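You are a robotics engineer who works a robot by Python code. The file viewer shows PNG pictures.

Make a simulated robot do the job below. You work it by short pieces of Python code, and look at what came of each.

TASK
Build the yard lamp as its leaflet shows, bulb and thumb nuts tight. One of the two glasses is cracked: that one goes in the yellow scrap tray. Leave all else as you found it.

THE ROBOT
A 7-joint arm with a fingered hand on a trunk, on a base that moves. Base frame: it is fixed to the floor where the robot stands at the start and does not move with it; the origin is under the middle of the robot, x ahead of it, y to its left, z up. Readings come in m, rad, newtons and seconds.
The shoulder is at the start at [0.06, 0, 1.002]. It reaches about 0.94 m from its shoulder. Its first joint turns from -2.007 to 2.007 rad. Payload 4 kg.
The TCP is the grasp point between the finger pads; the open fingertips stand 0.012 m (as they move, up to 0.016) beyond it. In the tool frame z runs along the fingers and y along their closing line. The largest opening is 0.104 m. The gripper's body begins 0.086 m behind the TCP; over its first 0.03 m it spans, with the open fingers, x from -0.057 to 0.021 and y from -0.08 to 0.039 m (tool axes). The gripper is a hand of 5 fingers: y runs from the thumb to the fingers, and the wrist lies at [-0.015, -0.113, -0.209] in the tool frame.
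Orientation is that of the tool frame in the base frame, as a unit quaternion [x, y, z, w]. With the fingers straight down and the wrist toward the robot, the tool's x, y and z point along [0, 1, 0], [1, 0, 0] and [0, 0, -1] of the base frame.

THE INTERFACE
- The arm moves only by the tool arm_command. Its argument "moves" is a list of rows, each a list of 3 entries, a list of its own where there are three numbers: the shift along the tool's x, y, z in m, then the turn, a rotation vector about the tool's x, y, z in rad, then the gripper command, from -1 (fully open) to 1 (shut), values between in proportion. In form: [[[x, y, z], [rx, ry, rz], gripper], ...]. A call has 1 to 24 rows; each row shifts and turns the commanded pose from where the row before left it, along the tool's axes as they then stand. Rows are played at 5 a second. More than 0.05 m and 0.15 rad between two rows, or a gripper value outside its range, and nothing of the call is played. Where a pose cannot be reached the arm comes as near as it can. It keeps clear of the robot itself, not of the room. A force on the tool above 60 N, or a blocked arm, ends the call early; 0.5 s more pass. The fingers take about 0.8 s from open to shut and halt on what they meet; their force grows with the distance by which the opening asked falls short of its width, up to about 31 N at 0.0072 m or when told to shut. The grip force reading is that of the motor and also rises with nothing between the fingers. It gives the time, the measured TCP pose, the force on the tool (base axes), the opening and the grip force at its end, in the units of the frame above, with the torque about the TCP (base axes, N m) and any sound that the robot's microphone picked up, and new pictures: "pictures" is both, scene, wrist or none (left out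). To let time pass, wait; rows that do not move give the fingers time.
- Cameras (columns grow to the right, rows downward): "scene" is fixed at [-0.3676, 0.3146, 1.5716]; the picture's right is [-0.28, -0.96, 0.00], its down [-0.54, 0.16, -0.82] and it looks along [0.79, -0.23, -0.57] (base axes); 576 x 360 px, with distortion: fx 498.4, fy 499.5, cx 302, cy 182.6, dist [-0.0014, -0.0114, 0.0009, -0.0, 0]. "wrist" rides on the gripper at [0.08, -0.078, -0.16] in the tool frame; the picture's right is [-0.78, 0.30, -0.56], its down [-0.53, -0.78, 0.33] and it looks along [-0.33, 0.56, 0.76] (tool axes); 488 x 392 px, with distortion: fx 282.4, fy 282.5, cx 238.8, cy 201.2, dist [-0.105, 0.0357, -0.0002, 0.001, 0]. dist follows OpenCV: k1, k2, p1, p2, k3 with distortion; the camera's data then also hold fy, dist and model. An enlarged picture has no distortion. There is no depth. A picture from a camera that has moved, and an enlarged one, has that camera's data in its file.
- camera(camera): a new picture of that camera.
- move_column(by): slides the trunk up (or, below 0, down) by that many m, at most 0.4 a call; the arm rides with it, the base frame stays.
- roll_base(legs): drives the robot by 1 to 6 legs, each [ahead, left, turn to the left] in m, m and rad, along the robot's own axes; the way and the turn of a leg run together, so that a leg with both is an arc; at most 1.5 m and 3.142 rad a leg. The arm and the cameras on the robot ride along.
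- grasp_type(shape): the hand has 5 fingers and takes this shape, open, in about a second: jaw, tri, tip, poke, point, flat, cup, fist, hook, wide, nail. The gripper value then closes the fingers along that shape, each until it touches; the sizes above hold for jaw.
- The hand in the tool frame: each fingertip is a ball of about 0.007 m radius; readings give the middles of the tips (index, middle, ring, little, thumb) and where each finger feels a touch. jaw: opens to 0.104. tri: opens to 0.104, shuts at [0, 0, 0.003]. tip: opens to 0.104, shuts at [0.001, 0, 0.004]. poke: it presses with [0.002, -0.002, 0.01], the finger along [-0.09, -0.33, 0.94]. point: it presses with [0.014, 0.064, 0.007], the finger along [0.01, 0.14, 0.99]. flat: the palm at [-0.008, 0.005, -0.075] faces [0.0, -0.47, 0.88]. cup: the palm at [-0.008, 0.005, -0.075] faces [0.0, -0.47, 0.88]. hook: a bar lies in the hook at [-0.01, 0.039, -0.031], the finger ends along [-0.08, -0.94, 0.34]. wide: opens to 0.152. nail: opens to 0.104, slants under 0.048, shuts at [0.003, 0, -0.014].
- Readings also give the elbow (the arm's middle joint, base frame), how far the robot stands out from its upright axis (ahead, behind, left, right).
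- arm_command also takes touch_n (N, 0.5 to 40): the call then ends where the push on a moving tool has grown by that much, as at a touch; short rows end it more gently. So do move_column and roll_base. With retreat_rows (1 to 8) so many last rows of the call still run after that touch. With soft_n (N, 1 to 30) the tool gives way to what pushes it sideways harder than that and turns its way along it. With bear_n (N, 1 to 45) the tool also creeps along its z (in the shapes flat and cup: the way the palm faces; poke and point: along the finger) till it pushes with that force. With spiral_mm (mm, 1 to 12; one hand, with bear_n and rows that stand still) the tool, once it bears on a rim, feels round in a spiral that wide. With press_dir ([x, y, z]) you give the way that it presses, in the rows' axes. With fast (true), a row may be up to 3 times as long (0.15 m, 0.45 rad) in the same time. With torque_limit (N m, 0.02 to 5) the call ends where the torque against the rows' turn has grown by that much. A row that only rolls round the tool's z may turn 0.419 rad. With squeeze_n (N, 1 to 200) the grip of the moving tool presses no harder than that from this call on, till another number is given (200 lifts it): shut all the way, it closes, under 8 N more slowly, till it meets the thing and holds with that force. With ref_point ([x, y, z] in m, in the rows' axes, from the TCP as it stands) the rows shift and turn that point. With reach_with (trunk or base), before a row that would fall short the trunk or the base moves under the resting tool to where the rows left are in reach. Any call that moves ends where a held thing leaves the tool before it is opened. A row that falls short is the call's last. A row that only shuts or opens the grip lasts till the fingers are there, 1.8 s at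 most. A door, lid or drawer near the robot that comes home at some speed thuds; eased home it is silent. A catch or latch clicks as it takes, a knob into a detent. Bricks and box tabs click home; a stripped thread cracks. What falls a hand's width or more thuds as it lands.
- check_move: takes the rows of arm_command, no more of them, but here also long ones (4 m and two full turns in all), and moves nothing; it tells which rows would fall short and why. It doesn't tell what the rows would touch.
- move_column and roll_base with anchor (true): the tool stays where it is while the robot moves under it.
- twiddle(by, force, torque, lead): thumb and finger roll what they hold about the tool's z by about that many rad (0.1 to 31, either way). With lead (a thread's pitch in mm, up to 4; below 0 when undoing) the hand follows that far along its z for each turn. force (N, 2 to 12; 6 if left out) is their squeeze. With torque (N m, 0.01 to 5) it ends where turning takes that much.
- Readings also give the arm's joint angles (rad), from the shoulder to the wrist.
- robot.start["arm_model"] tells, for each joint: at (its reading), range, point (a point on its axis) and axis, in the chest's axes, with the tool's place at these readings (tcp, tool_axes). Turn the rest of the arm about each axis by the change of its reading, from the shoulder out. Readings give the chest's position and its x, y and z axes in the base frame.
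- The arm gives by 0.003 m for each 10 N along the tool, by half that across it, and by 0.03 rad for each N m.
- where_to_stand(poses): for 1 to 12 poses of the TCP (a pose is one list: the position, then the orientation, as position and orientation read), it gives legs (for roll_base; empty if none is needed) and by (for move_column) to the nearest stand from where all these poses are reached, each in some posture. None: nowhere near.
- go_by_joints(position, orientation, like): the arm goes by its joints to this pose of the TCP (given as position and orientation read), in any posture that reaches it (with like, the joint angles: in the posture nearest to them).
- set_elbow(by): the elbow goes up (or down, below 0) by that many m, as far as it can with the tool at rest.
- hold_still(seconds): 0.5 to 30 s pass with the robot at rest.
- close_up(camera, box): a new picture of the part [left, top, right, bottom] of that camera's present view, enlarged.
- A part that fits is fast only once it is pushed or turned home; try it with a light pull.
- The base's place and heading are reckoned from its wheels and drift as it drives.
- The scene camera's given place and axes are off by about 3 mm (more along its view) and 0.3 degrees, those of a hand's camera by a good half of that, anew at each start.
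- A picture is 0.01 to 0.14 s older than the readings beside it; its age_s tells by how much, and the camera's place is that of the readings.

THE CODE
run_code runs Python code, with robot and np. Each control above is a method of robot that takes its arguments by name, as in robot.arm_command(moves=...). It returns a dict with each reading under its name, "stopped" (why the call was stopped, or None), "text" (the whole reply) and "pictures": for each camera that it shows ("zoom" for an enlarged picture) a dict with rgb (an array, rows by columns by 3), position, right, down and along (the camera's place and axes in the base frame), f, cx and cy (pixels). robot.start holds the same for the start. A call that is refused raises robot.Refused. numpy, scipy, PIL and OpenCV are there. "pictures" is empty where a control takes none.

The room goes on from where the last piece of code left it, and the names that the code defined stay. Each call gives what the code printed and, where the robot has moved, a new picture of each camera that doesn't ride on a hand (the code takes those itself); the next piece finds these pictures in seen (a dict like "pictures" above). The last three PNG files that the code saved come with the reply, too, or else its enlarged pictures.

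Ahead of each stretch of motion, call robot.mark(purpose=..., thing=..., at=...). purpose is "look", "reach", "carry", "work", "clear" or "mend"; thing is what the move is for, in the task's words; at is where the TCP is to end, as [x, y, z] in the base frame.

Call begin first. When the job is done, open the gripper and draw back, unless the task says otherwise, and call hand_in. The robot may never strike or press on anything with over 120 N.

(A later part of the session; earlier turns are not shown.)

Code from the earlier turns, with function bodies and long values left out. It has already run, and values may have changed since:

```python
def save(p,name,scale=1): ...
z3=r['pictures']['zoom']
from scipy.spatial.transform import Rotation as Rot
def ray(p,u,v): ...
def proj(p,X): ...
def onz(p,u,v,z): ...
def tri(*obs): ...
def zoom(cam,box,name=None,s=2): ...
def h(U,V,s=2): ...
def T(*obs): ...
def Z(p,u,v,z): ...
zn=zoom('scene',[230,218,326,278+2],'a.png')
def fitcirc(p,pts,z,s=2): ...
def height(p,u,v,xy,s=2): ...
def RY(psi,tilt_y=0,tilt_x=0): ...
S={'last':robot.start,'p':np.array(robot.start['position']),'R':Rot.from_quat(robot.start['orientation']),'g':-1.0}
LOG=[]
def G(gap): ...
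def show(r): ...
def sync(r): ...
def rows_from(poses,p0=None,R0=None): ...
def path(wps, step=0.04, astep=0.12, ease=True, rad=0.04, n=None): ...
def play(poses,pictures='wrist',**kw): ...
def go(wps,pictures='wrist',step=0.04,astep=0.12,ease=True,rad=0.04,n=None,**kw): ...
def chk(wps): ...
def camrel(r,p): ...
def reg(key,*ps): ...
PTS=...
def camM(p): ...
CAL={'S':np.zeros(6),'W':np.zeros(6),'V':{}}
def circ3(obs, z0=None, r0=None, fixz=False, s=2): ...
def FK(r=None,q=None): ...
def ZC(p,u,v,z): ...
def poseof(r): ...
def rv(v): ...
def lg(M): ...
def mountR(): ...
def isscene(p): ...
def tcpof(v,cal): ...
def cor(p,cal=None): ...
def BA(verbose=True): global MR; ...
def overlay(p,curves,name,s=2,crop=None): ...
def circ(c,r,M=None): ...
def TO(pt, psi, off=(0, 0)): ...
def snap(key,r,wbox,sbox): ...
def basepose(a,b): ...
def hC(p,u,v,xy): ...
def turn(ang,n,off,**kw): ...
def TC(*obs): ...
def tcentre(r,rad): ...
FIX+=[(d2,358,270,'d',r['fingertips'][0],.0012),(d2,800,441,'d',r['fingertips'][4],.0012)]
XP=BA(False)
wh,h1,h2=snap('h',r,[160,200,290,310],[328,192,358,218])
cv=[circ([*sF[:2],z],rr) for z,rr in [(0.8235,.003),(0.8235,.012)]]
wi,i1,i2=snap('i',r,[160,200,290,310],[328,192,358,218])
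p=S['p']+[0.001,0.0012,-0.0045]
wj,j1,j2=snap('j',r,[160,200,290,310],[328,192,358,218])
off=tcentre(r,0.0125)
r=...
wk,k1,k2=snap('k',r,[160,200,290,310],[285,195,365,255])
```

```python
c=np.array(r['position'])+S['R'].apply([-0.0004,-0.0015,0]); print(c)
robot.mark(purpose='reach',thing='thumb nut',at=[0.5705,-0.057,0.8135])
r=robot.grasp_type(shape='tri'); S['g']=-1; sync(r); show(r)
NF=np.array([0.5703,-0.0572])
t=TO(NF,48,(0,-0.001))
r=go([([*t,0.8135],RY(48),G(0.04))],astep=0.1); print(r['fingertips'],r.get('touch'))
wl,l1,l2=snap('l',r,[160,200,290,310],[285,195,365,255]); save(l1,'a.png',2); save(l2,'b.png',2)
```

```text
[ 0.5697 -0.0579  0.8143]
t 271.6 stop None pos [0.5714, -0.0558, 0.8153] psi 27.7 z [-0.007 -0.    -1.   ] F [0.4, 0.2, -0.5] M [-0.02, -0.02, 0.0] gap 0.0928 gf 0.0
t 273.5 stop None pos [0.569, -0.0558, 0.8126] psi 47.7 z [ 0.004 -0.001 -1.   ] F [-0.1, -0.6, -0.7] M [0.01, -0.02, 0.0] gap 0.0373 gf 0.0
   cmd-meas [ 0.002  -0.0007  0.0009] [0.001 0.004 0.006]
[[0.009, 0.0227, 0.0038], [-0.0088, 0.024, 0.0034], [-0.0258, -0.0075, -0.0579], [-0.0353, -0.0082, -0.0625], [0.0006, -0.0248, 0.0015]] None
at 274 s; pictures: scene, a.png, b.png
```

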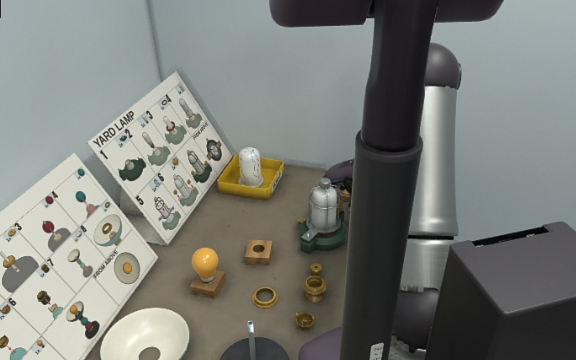

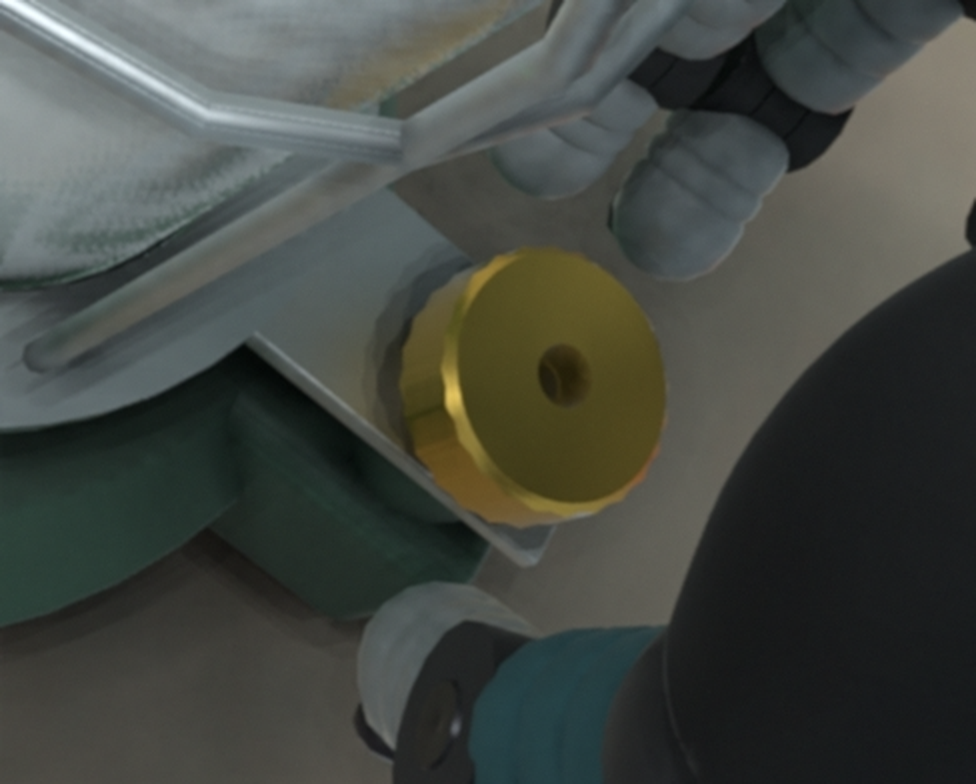

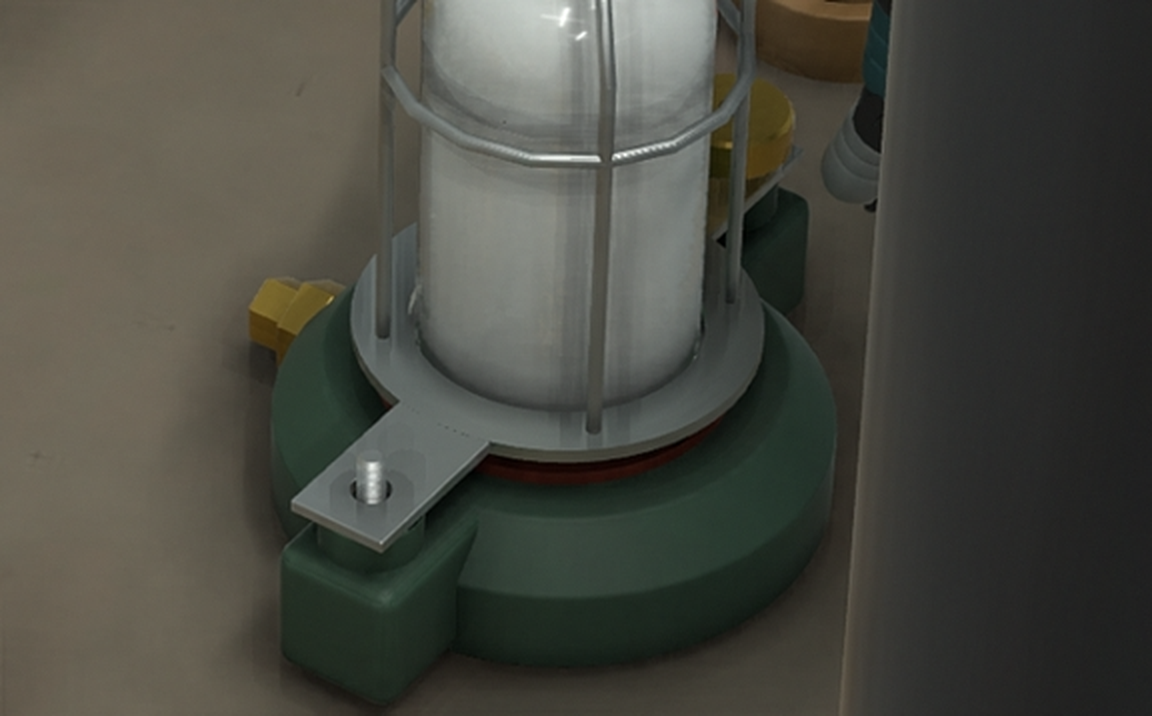

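```python
l3=zoom('wrist',[200,228,256,273]); reg('l',l3)
robot.mark(purpose='work',thing='thumb nut',at=[0.5705,-0.057,0.8135])
r=play([(S['p'],S['R'],1.0)],squeeze_n=20,pictures=None); print(r['fingertips'],r.get('touch'))
off=tcentre(r,0.0125); print(off)
if np.linalg.norm(r['wrist_force'][:2])<4 and abs(off[0])<0.003:
    r=turn(0.28,14,[off[0]*0.5,off[1],0],torque_limit=0.2); print(r['fingertips'],r.get('touch'))
wm,m1,m2=snap('m',r,[200,228,256,273],[285,195,365,255]); save(l3,'a.png',2); save(m1,'b.png',2); save(m2,'c.png',2)
```

```text
t 274.9 stop None pos [0.5691, -0.0558, 0.8127] psi 47.7 z [ 0.004  0.    -1.   ] F [0.1, -0.3, 0.8] M [0.02, 0.03, 0.05] gap 0.0187 gf 14.0
   cmd-meas [ 0.0019 -0.0007  0.0008] [-0.     0.004  0.006]
[[0.0092, 0.0147, 0.0045], [-0.0089, 0.013, 0.0034], [-0.0245, -0.0072, -0.0574], [-0.0364, -0.0088, -0.0641], [-0.0003, -0.0197, 0.003]] [[0.0065, 0.0106, 0.0045], [-0.0057, 0.009, 0.0041], None, None, [0.0008, -0.0134, 0.0033]]
[ 0.0018 -0.001 ]
t 279.1 stop stopped in row 14: the torque grew by the amount asked; the commanded pose is now the measured one pos [0.5693, -0.056, 0.8132] psi 33.7 z [ 0.009 -0.    -1.   ] F [0.2, -0.3, -0.3] M [0.03, -0.06, 0.19] gap 0.0163 gf 19.9
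   cmd-meas [0. 0. 0.] [0. 0. 0.]
[[0.0076, 0.0137, 0.0042], [-0.0089, 0.013, 0.0034], [-0.0247, -0.0054, -0.0658], [-0.037, -0.0054, -0.0699], [-0.0005, -0.0191, 0.0012]] [[0.0064, 0.0097, 0.0043], [-0.0087, 0.0098, 0.0079], None, None, [-0.0016, -0.0153, 0.0016]]
at 279 s; pictures: scene, a.png, b.png, c.png
```

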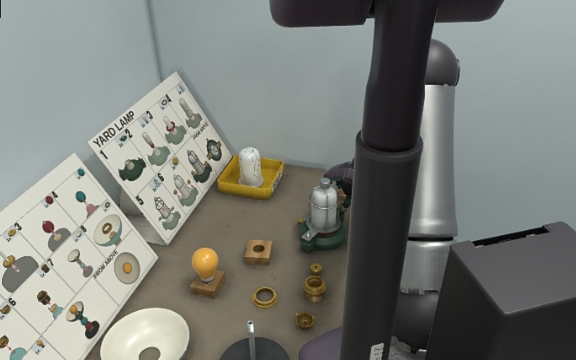

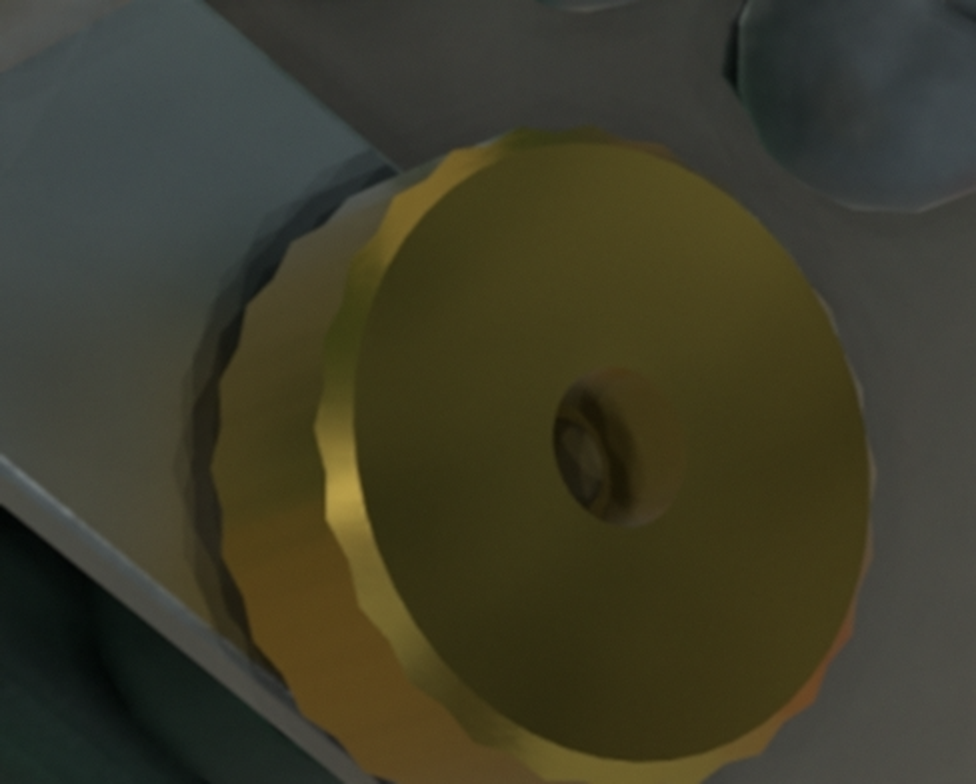

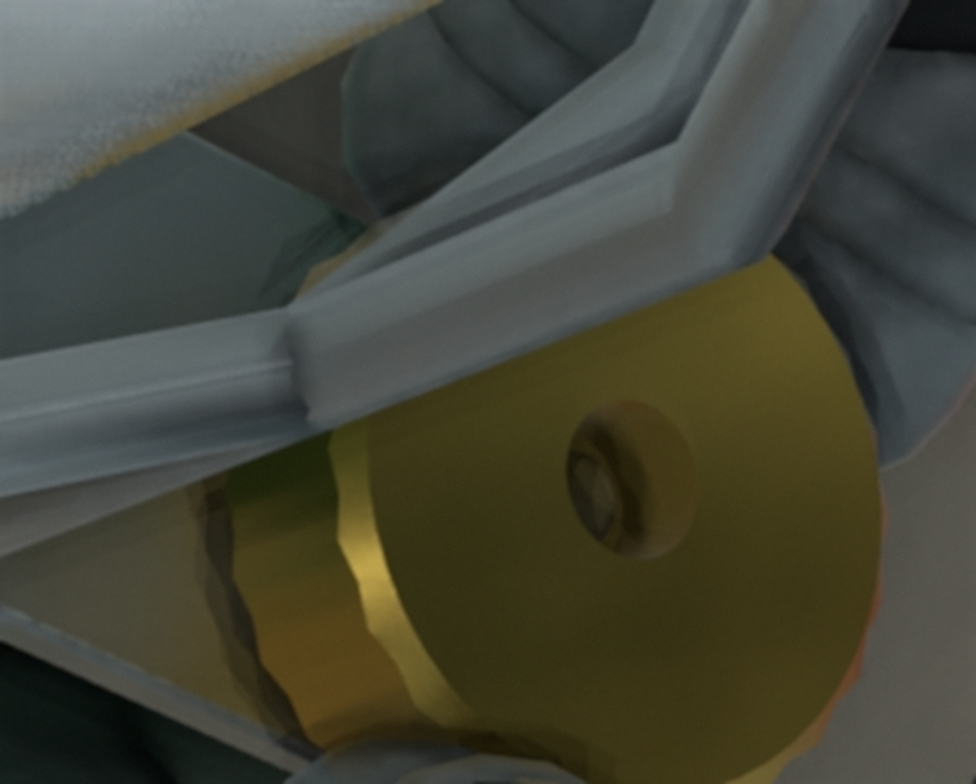

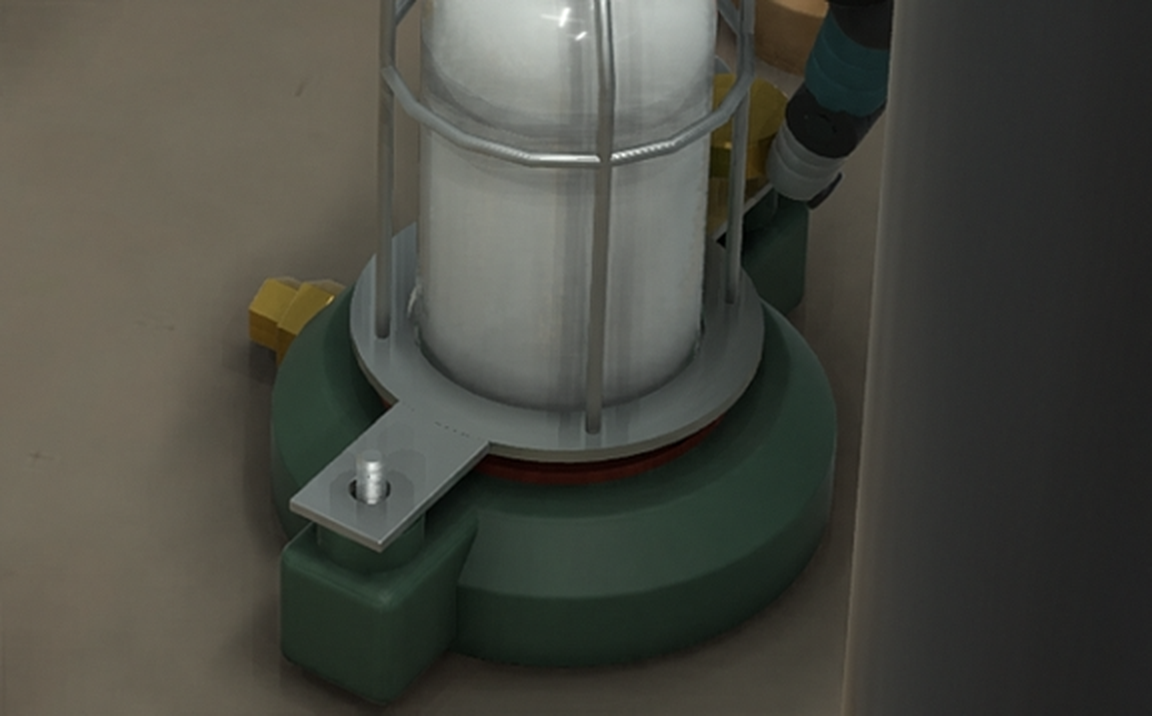

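```python
r=turn(0.16,8,[0,-0.0015,0],torque_limit=0.1,squeeze_n=26); print(r['fingertips'],r.get('touch'))
wn,n1,n2=snap('n',r,[200,228,256,273],[285,195,365,255]); save(n1,'b.png',2); save(n2,'c.png',2)
```

```text
t 280.9 stop stopped in row 6: the torque grew by the amount asked; the commanded pose is now the measured one pos [0.5692, -0.0558, 0.8136] psi 29.2 z [ 0.011  0.007 -1.   ] F [0.4, 0.2, 0.2] M [0.02, -0.1, 0.29] gap 0.0137 gf 25.9
   cmd-meas [0. 0. 0.] [0. 0. 0.]
[[0.0091, 0.0125, 0.0041], [-0.0089, 0.013, 0.0034], [-0.0247, -0.0054, -0.0658], [-0.037, -0.0054, -0.0699], [-0.0023, -0.0195, 0.0025]] [[0.0077, 0.0075, 0.0029], [-0.0105, 0.0104, 0.0094], None, None, [-0.0008, -0.0146, 0.0022]]
at 281 s; pictures: scene, b.png, c.png
```

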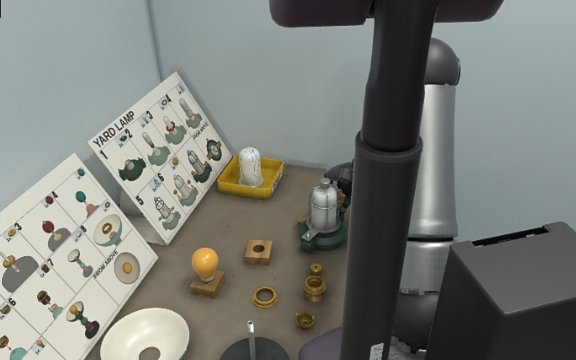

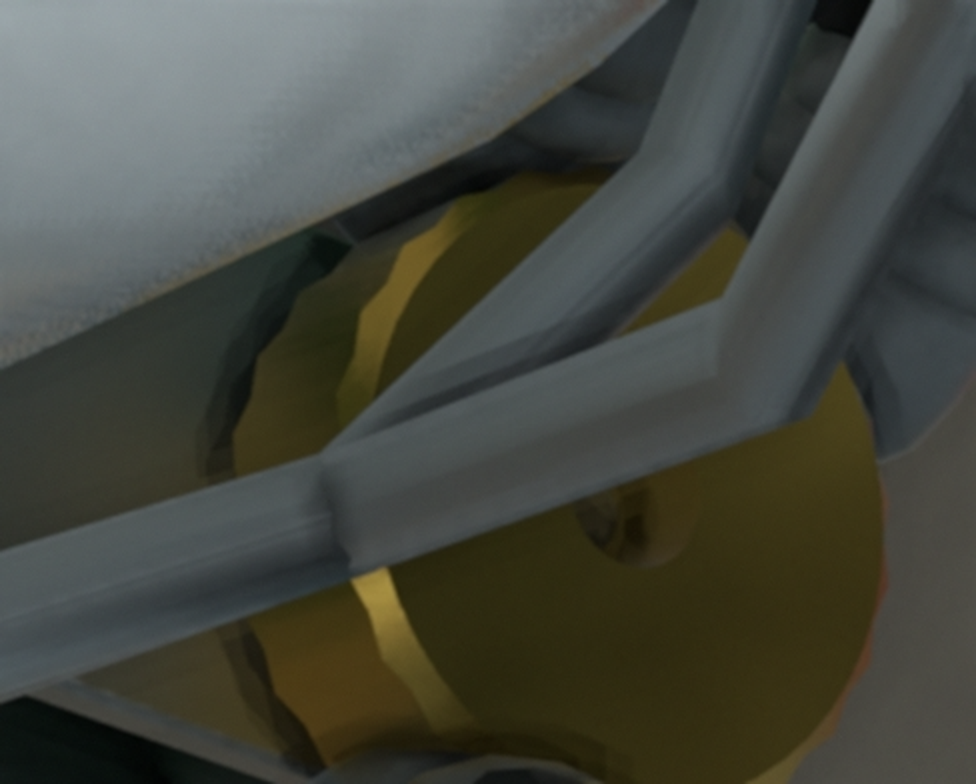

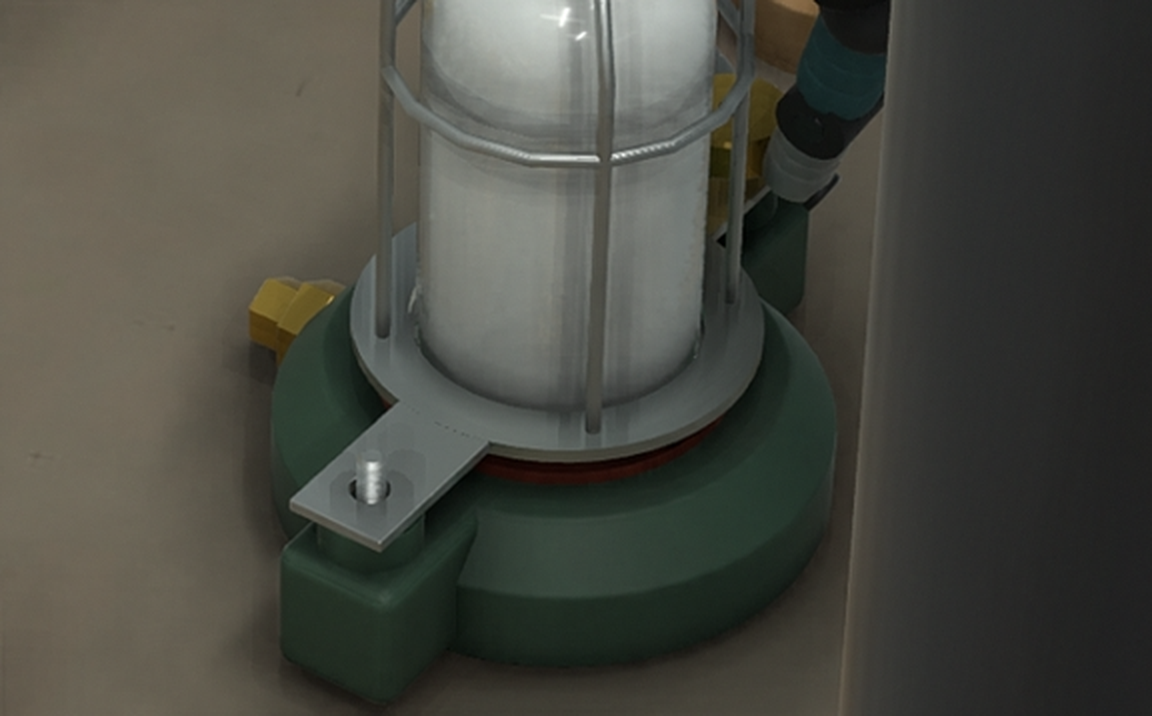

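```python
N2=ZC(zn,1016,567,XP['nut1'][2]); print(N2)
print('holder top',ZC(z3,899,335,0.805))
p=S['p'].copy()
wps=[([p[0]+0.002,p[1]-0.003,0.87],RY(36),G(0.04)),([p[0]+0.002,p[1]-0.003,0.962],RY(30),G(0.04)),([N2[0],N2[1],0.962],RY(-110),G(0.045)),([N2[0],N2[1],0.835],RY(-115),G(0.045))]
chk(wps+[([N2[0],N2[1],0.7738],RY(-115),0),([N2[0],N2[1],0.84],RY(-115),0),([0.487,0.048,0.835],RY(-135),0),([0.487,0.048,0.812],RY(-155),0)])
```

```text
[0.4127 0.0515 0.7748]
holder top [0.3435 0.0773 0.805 ]
every row is in reach
fingertips at the last pose, as now bent (base frame): [[0.482, 0.036, 0.807], [0.474, 0.052, 0.807], [0.483, 0.075, 0.877], [0.478, 0.086, 0.881], [0.506, 0.059, 0.808]]
at 281 s; pictures: scene
```

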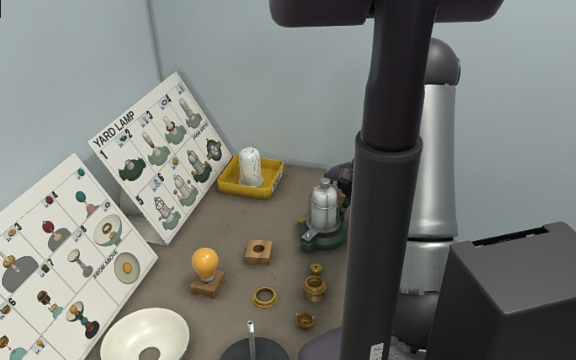

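```python
robot.mark(purpose='clear',thing='thumb nut',at=[float(p[0]),float(p[1]),0.96])
r=play([(S['p'],S['R'],G(0.04))],pictures=None)
robot.mark(purpose='reach',thing='thumb nut',at=[float(N2[0]),float(N2[1]),0.7738])
a=path(wps,step=0.035,astep=0.135,rad=0.025); print(len(a))
r=play(a,pictures=None); print(r['joint angles'],r['elbow'])
if not r['stopped']:
    r=robot.grasp_type(shape='tip'); S['g']=-1; show(r); print(r['fingertips'])
wo,o1,o2=snap('o',r,[60,150,290,335],[270,200,366,300]); save(o1,'a.png',2); save(o2,'b.png',2); save(wo,'c.png',2)
```

```text
t 282.6 stop None pos [0.5695, -0.0561, 0.8131] psi 28.8 z [ 0.009  0.007 -1.   ] F [-1.0, 0.9, 0.2] M [-0.03, 0.01, 0.03] gap 0.0406 gf 0.2
   cmd-meas [-0.0003  0.0003  0.0005] [ 0.001 -0.003  0.006]
28
t 289.3 stop None pos [0.415, 0.0538, 0.8331] psi -115.3 z [ 0.    -0.008 -1.   ] F [0.1, -0.5, 0.8] M [-0.01, 0.0, -0.05] gap 0.0442 gf 0.0
   cmd-meas [-0.0023 -0.0023  0.0019] [0.008 0.    0.005]
[-1.087, 0.771, -0.918, 1.845, 0.084, 1.201, 2.168] [0.1761, 0.2148, 1.2537]
t 290.2 stop None pos [0.4146, 0.0541, 0.8336] psi -115.3 z [ 0.    -0.008 -1.   ] F [-0.5, -0.3, 0.4] M [0.04, 0.01, 0.01] gap 0.0973 gf 0.1
[[0.0018, 0.0588, 0.0016], [-0.0093, -0.0036, -0.0432], [-0.025, -0.0074, -0.0562], [-0.0362, -0.0077, -0.062], [0.0, -0.0594, 0.002]]
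at 291 s; pictures: scene, a.png, b.png, c.png
```

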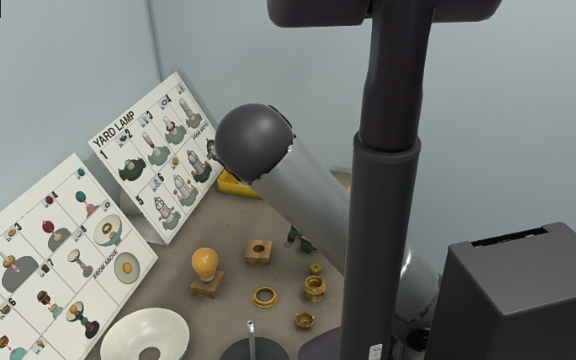

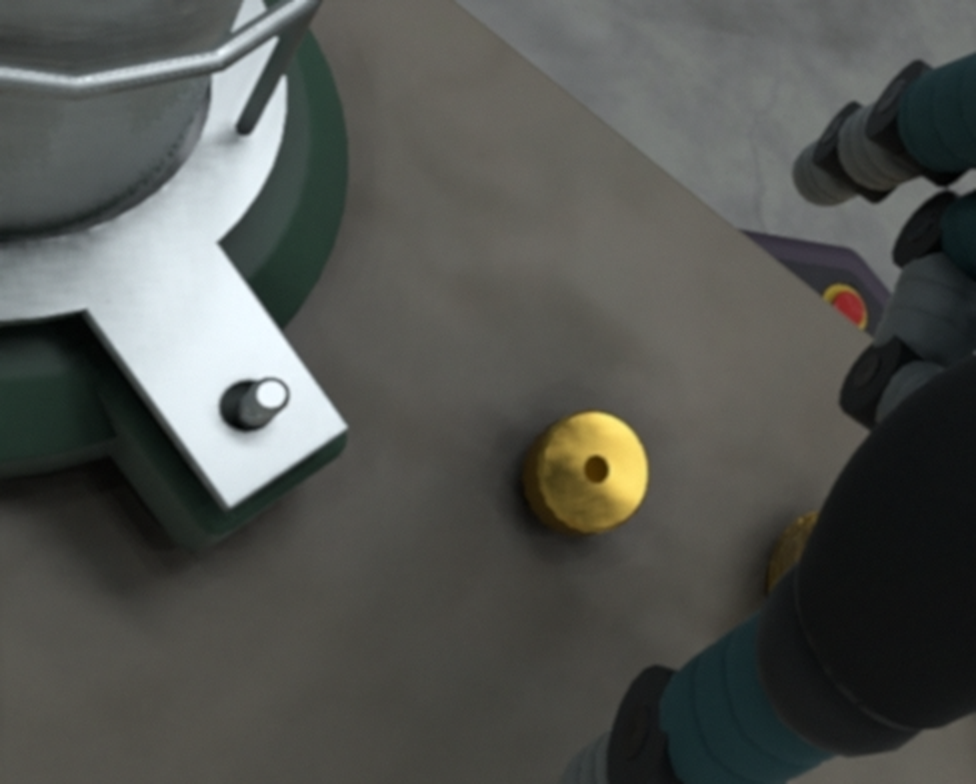

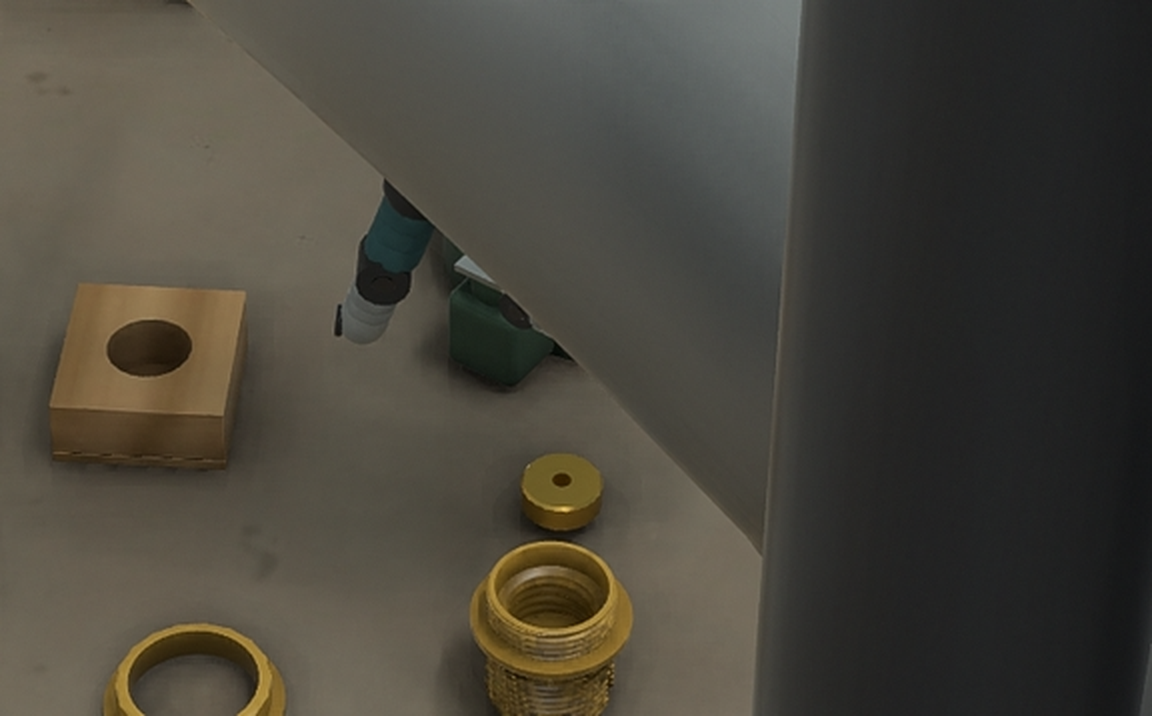

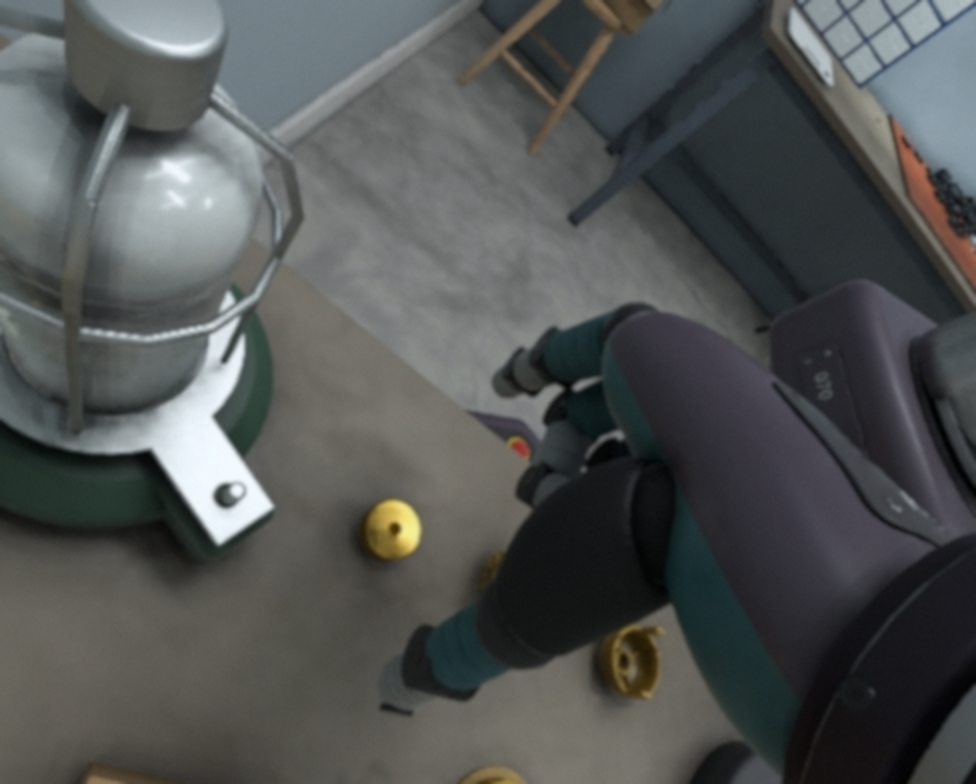

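```python
PTS['sN2']+=[(o1,271,394)]; PTS['nut2']=[(zn,1016,567),(o2,562,480),(o1,596,469)]
PTS['qL']=[(o1,229,506),(n2,290,503)]; PTS['qR']=[(o1,346,427),(n2,378,545)]; PTS['qj']=[(o1,219,243),(n2,488,442)]; PTS['qjL']=[(o1,88,310),(n2,399,400)]
FIX+=[(o2,365,320,'o',r['fingertips'][4],.0012)]
XP=BA(False); N2=XP['nut2']; print(N2,XP['sN2'],XP['qL'],XP['qR'],XP['qj'],CAL['V']['o'],tcpof('o',CAL)[0],CAL['W'])
print([ (n,(proj(cor(o1),XP[n])[0]-np.array(h(*[o[1:] for o in PTS[n] if o[0] is o1][0]))).round(1)) for n in ['sN2','nut2','qL','qR','qj','qjL']])
```

```text
[0.4135 0.0509 0.7742] [0.4865 0.0479 0.8123] [0.4893 0.0636 0.8028] [0.4727 0.0506 0.8028] [0.495  0.0215 0.8036] [ 0.0005 -0.0001  0.0007  0.0002 -0.0009 -0.0002] [0.4151 0.054  0.8343] [ 0.0005  0.0002 -0.001   0.0011 -0.0029  0.0009]
[('sN2', array([-0.1, -0.3])), ('nut2', array([-0. ,  0.3])), ('qL', array([-0.1,  0.4])), ('qR', array([-0.1,  0.5])), ('qj', array([ 0. , -0.2])), ('qjL', array([ 0.1, -0.4]))]
at 291 s; pictures: none, as the robot has not moved
```

```python
S['p']=tcpof('o',CAL)[0]; S['R']=Rot.from_matrix(tcpof('o',CAL)[1])
t=TO(N2,-115,(0.0003,-0.0012))
r=go([([*t,0.80],RY(-115),G(0.045)),([*t,0.7738],RY(-115),G(0.038))],step=0.012,rad=0.002); print(r['fingertips'],r.get('touch'))
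wp,p1,p2=snap('p',r,[160,200,290,310],[285,240,350,305])
P,M=tcpof('p',CAL); print(P, M.T@(N2-P))
X=onz(cor(p1),*h(0,0),0.7745)
cv=[circ(N2,.012),circ(N2,.0028)]
overlay(p1,cv,'a.png'); overlay(p2,cv,'b.png')
```

```text
t 294.5 stop None pos [0.4127, 0.05, 0.7739] psi -115.3 z [ 0.004  0.001 -1.   ] F [-0.2, -0.3, 0.1] M [0.03, 0.03, -0.02] gap 0.037 gf 0.1
   cmd-meas [-0.     -0.0001 -0.0001] [-0.001  0.004  0.005]
[[0.0004, 0.0258, 0.0037], [-0.0092, -0.0045, -0.0478], [-0.0248, -0.0069, -0.0553], [-0.0362, -0.0077, -0.062], [-0.0001, -0.0265, 0.0028]] None
[0.4134 0.0501 0.7739] [-0.0003 -0.0007 -0.0003]
at 295 s; pictures: scene, a.png, b.png
```

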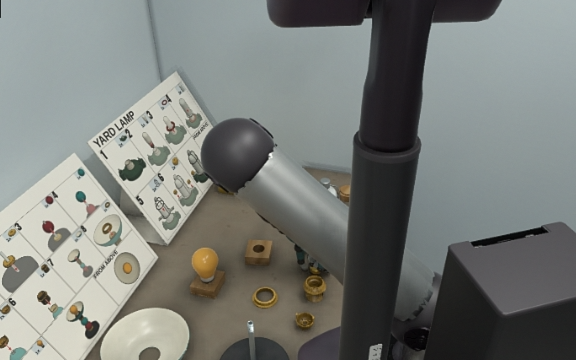

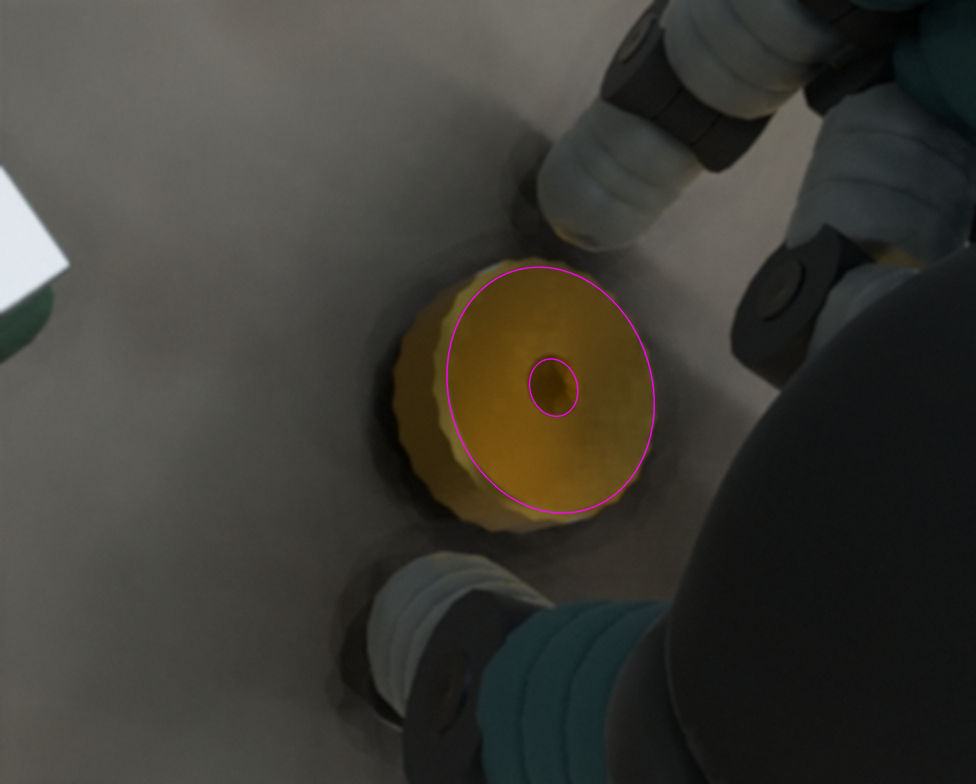

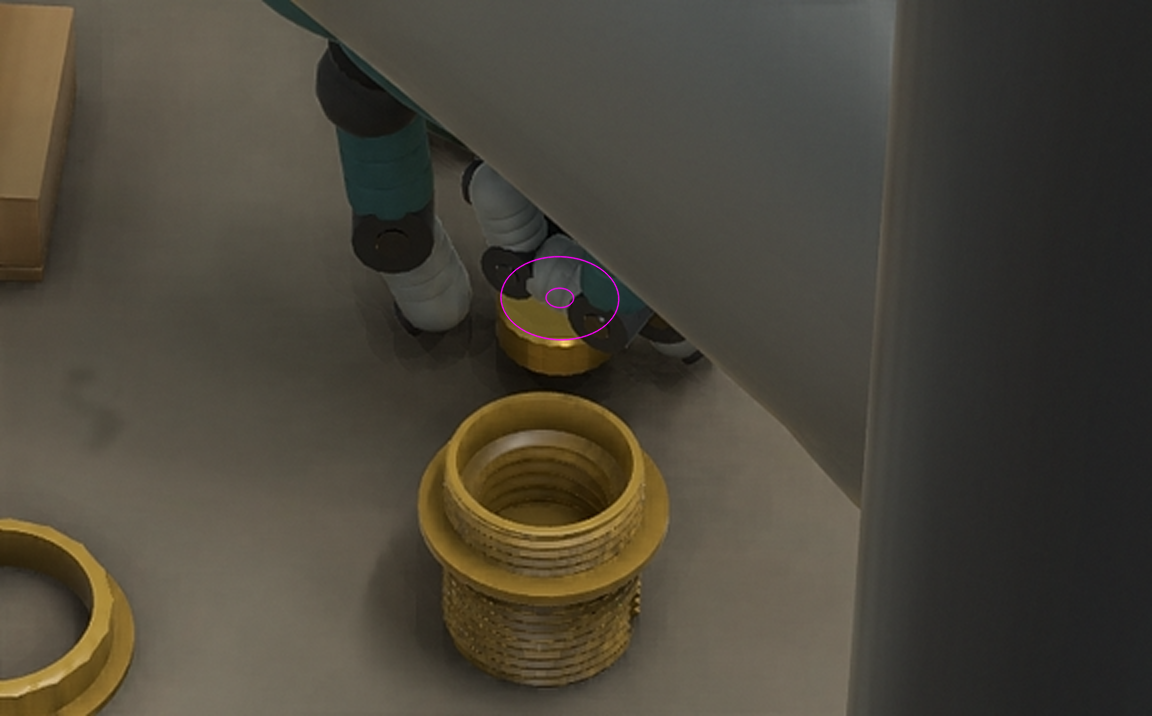

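```python
r=play([(S['p'],S['R'],1.0)],squeeze_n=6,pictures=None); print(r['fingertips'],r.get('touch'))
assert r['finger_gap']>0.015
off=tcentre(r,0.0125); print(off)
sN=np.array([0.4868,0.0478,0.8118]); t=TO(sN,-136,(0.0,off[1])); p=S['p'].copy()
robot.mark(purpose='carry',thing='thumb nut',at=[float(t[0]),float(t[1]),0.821])
r=go([([p[0],p[1],0.846],RY(-120),1),([*t,0.846],RY(-136),1),([*t,0.832],RY(-136),1)],step=0.018,rad=0.025)
print(r['fingertips'],r.get('touch'),r['joint angles'])
wq,q1,q2=snap('q',r,[140,200,290,320],[275,205,355,275]); save(q1,'a.png',2); save(q2,'b.png',2)
```

```text
t 296.2 stop None pos [0.4125, 0.05, 0.7737] psi -115.3 z [ 0.004 -0.001 -1.   ] F [0.5, -0.7, -0.5] M [-0.04, -0.01, 0.03] gap 0.0209 gf 6.0
   cmd-meas [ 0.0002 -0.0001  0.0001] [0.001 0.004 0.005]
[[0.0009, 0.0171, 0.0041], [-0.0085, -0.0027, -0.0533], [-0.0251, -0.0073, -0.0611], [-0.0359, -0.0067, -0.0664], [-0.0007, -0.0188, 0.0026]] [[0.0015, 0.0127, 0.0043], None, None, None, [0.0001, -0.0135, 0.0035]]
[ 0.0008 -0.0004]
t 298.8 stop None pos [0.4864, 0.0473, 0.8317] psi -136.1 z [-0.001 -0.002 -1.   ] F [-0.1, -1.6, -0.4] M [0.01, 0.01, 0.0] gap 0.0209 gf 6.1
   cmd-meas [0.0001 0.0002 0.0003] [ 0.002 -0.001  0.001]
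[[0.0009, 0.0171, 0.0041], [-0.0096, -0.0024, -0.0578], [-0.026, -0.0037, -0.0658], [-0.037, -0.0058, -0.0705], [0.0012, -0.0195, 0.0037]] [[0.0004, 0.0127, 0.0037], None, None, None, [0.0012, -0.0129, 0.0028]] [-0.82, 0.955, -0.887, 1.484, 0.262, 1.485, 2.292]
at 299 s; pictures: scene, a.png, b.png
```

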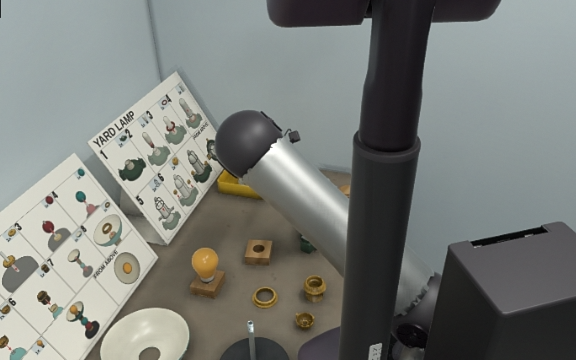

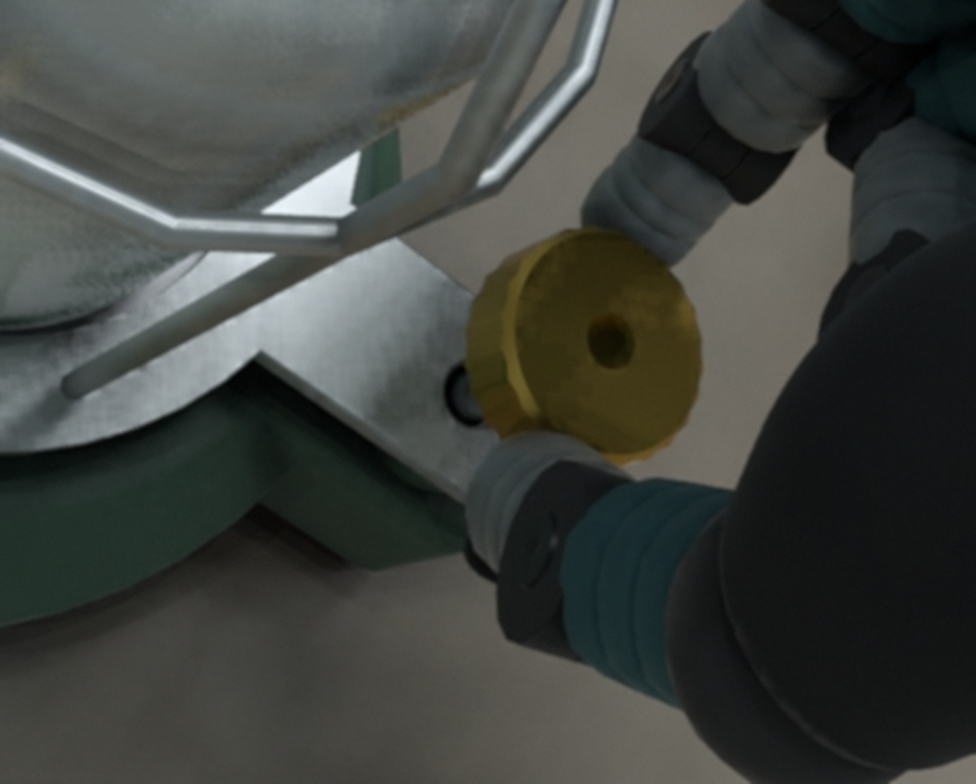

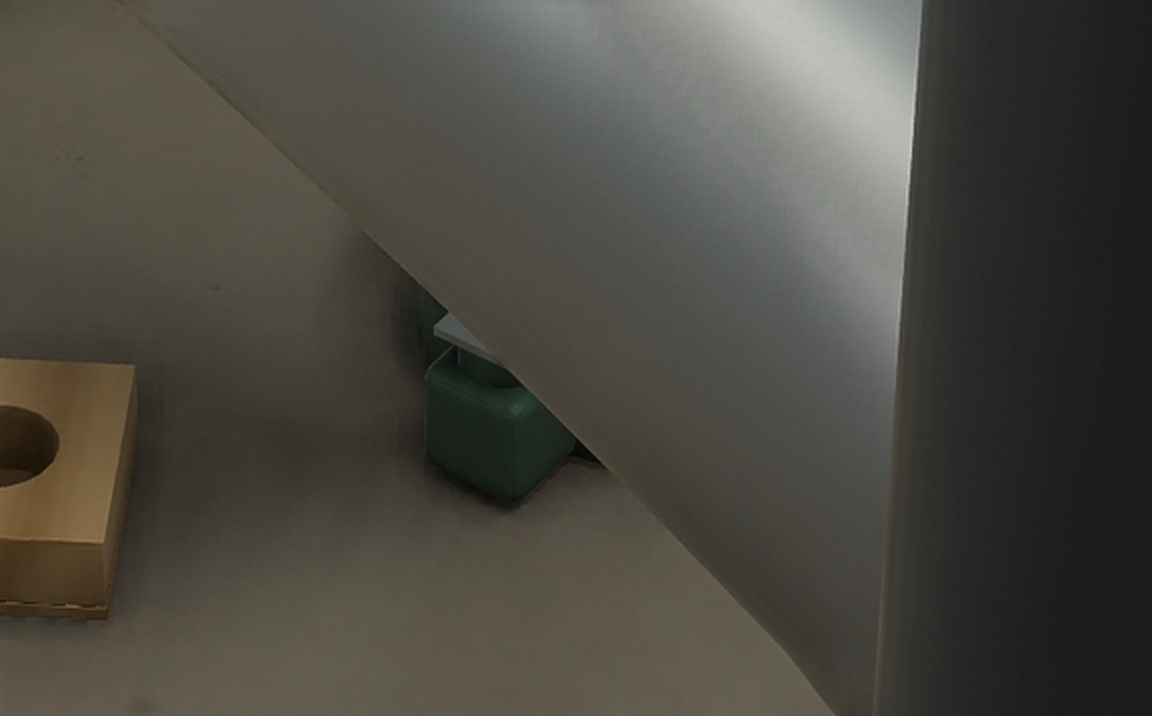

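```python
q3=zoom('wrist',[195,240,251,285]); reg('q',q3)
PTS['qjL']+=[(q1,260,351)]; PTS['qwf']=[(o1,244,127),(n2,594,428)]
XP=BA(False); P,M=tcpof('q',CAL); print(P,CAL['V']['q'],XP['sN2'],XP['qjL'])
ng=onz(cor(q1),*h(611,340),P[2]+0.0005); print('nut',ng, 'stud',XP['sN2'])
sN=XP['sN2']
cv=[circ(sN,.003),circ([*sN[:2],.803],.004),circ([*sN[:2],.803],.003),circ([*sN[:2],ng[2]],.003)]
overlay(q3,cv,'a.png')
```

```text
[0.4869 0.0478 0.8326] [ 0.0005  0.0005  0.0009  0.0016 -0.0001 -0.0003] [0.4867 0.0478 0.8122] [0.5121 0.0346 0.8036]
nut [0.4872 0.0472 0.8331] stud [0.4867 0.0478 0.8122]
at 299 s; pictures: a.png
```

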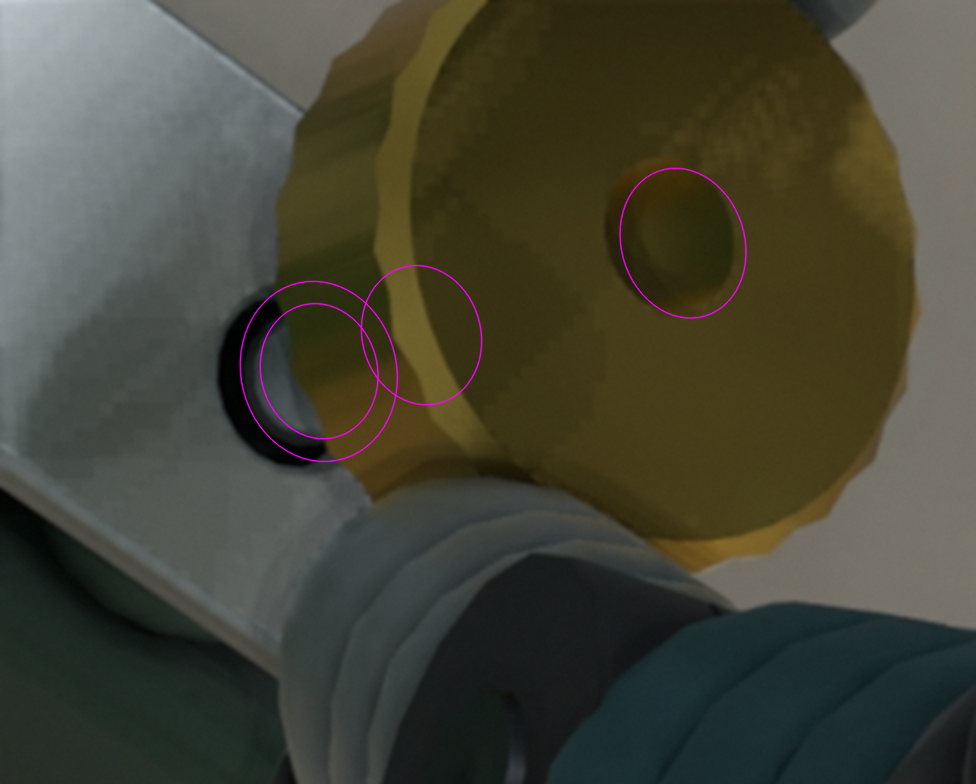

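```python
p=S['p']+[-0.0002,0.0004,0]
poses=[(p+[0,0,-0.001],RY(-136),1)]+[(p+[0,0,-0.001-0.002*k],RY(-136),1) for k in range(1,9)]
r=play(poses,touch_n=2)
print(r['fingertips'],r.get('touch'))
wr,r1,r2=snap('r',r,[140,200,290,320],[275,205,355,275])
cv=[circ([*sN[:2],z],rr) for z,rr in [(0.8205,.003),(0.8205,.012)]]
overlay(r1,cv,'a.png')
```

```text
t 300.9 stop stopped in row 8: the force on the tool changed by as much as was asked; the commanded pose now lies on the row's line, as far along as the tool got pos [0.4868, 0.0486, 0.8209] psi -135.9 z [-0.001 -0.002 -1.   ] F [-1.7, 0.5, 0.2] M [0.03, -0.01, -0.04] gap 0.021 gf 6.0
   cmd-meas [0. 0. 0.] [0. 0. 0.]
[[0.0009, 0.0171, 0.0041], [-0.0096, -0.0024, -0.0578], [-0.026, -0.0037, -0.0658], [-0.037, -0.0058, -0.0705], [0.0012, -0.0195, 0.0037]] [[0.0013, 0.0136, 0.0041], None, None, None, [-0.0001, -0.0123, 0.0037]]
at 301 s; pictures: scene, a.png
```

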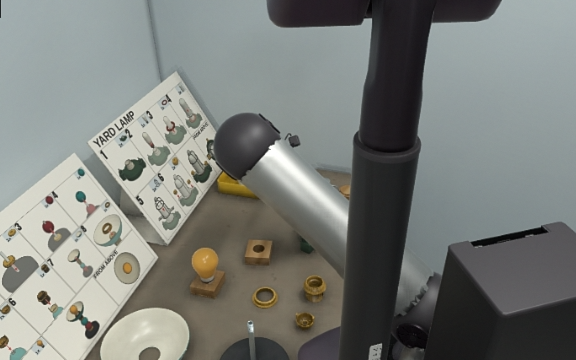

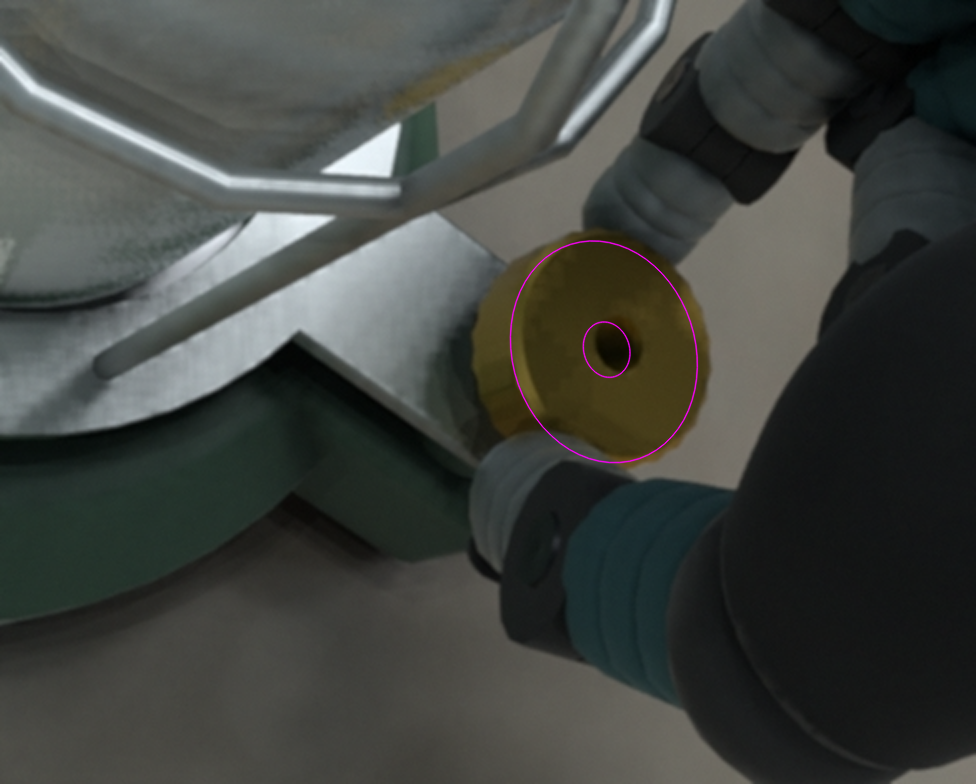

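```python
robot.mark(purpose='work',thing='thumb nut',at=[0.487,0.048,0.816])
r=robot.twiddle(by=12.5,force=6,lead=1.25); LOG.append(r); sync(r); print(r['text'])
ws,s1,s2=snap('s',r,[140,200,290,320],[275,205,355,275])
cv=[circ([*sN[:2],z],rr) for z,rr in [(0.819,.003),(0.819,.012)]]+[[XP['qjL']]]
overlay(s1,cv,'a.png')
```

```text
t: 335.1
position: [0.4867, 0.0482, 0.819]
orientation: [0.921, -0.39, 0.0, 0.0]
wrist_force: [0.8, -0.1, -0.6]
moment: [0.02, 0.02, -0.01]
finger_gap: 0.0293
gripper_force: 0.1
shape: tip
fingertips: [[0.0066, 0.0209, 0.0035], [-0.0094, -0.003, -0.051], [-0.0258, -0.0049, -0.06], [-0.0375, -0.0071, -0.0646], [-0.0059, -0.0216, 0.0025]]
joint angles: [-0.815, 0.976, -0.874, 1.489, 0.274, 1.461, 2.297]
elbow: [0.2556, 0.2104, 1.1984]
trunk travel left (down, up): [-0.582, 0.408]
robot x, y, heading: [0.0008, -0.0006, 0.0]
stands out: [0.61, 0.276, 0.29, 0.276]
chest position: [0.0015, 0.0017, 1.0016]
chest axes: [[1.0, 0.0, -0.0016], [0.0, 1.0, -0.0015], [0.0016, 0.0015, 1.0]]
fingers rolled: 12.462
strokes: 17
at 335 s; pictures: scene, a.png
```

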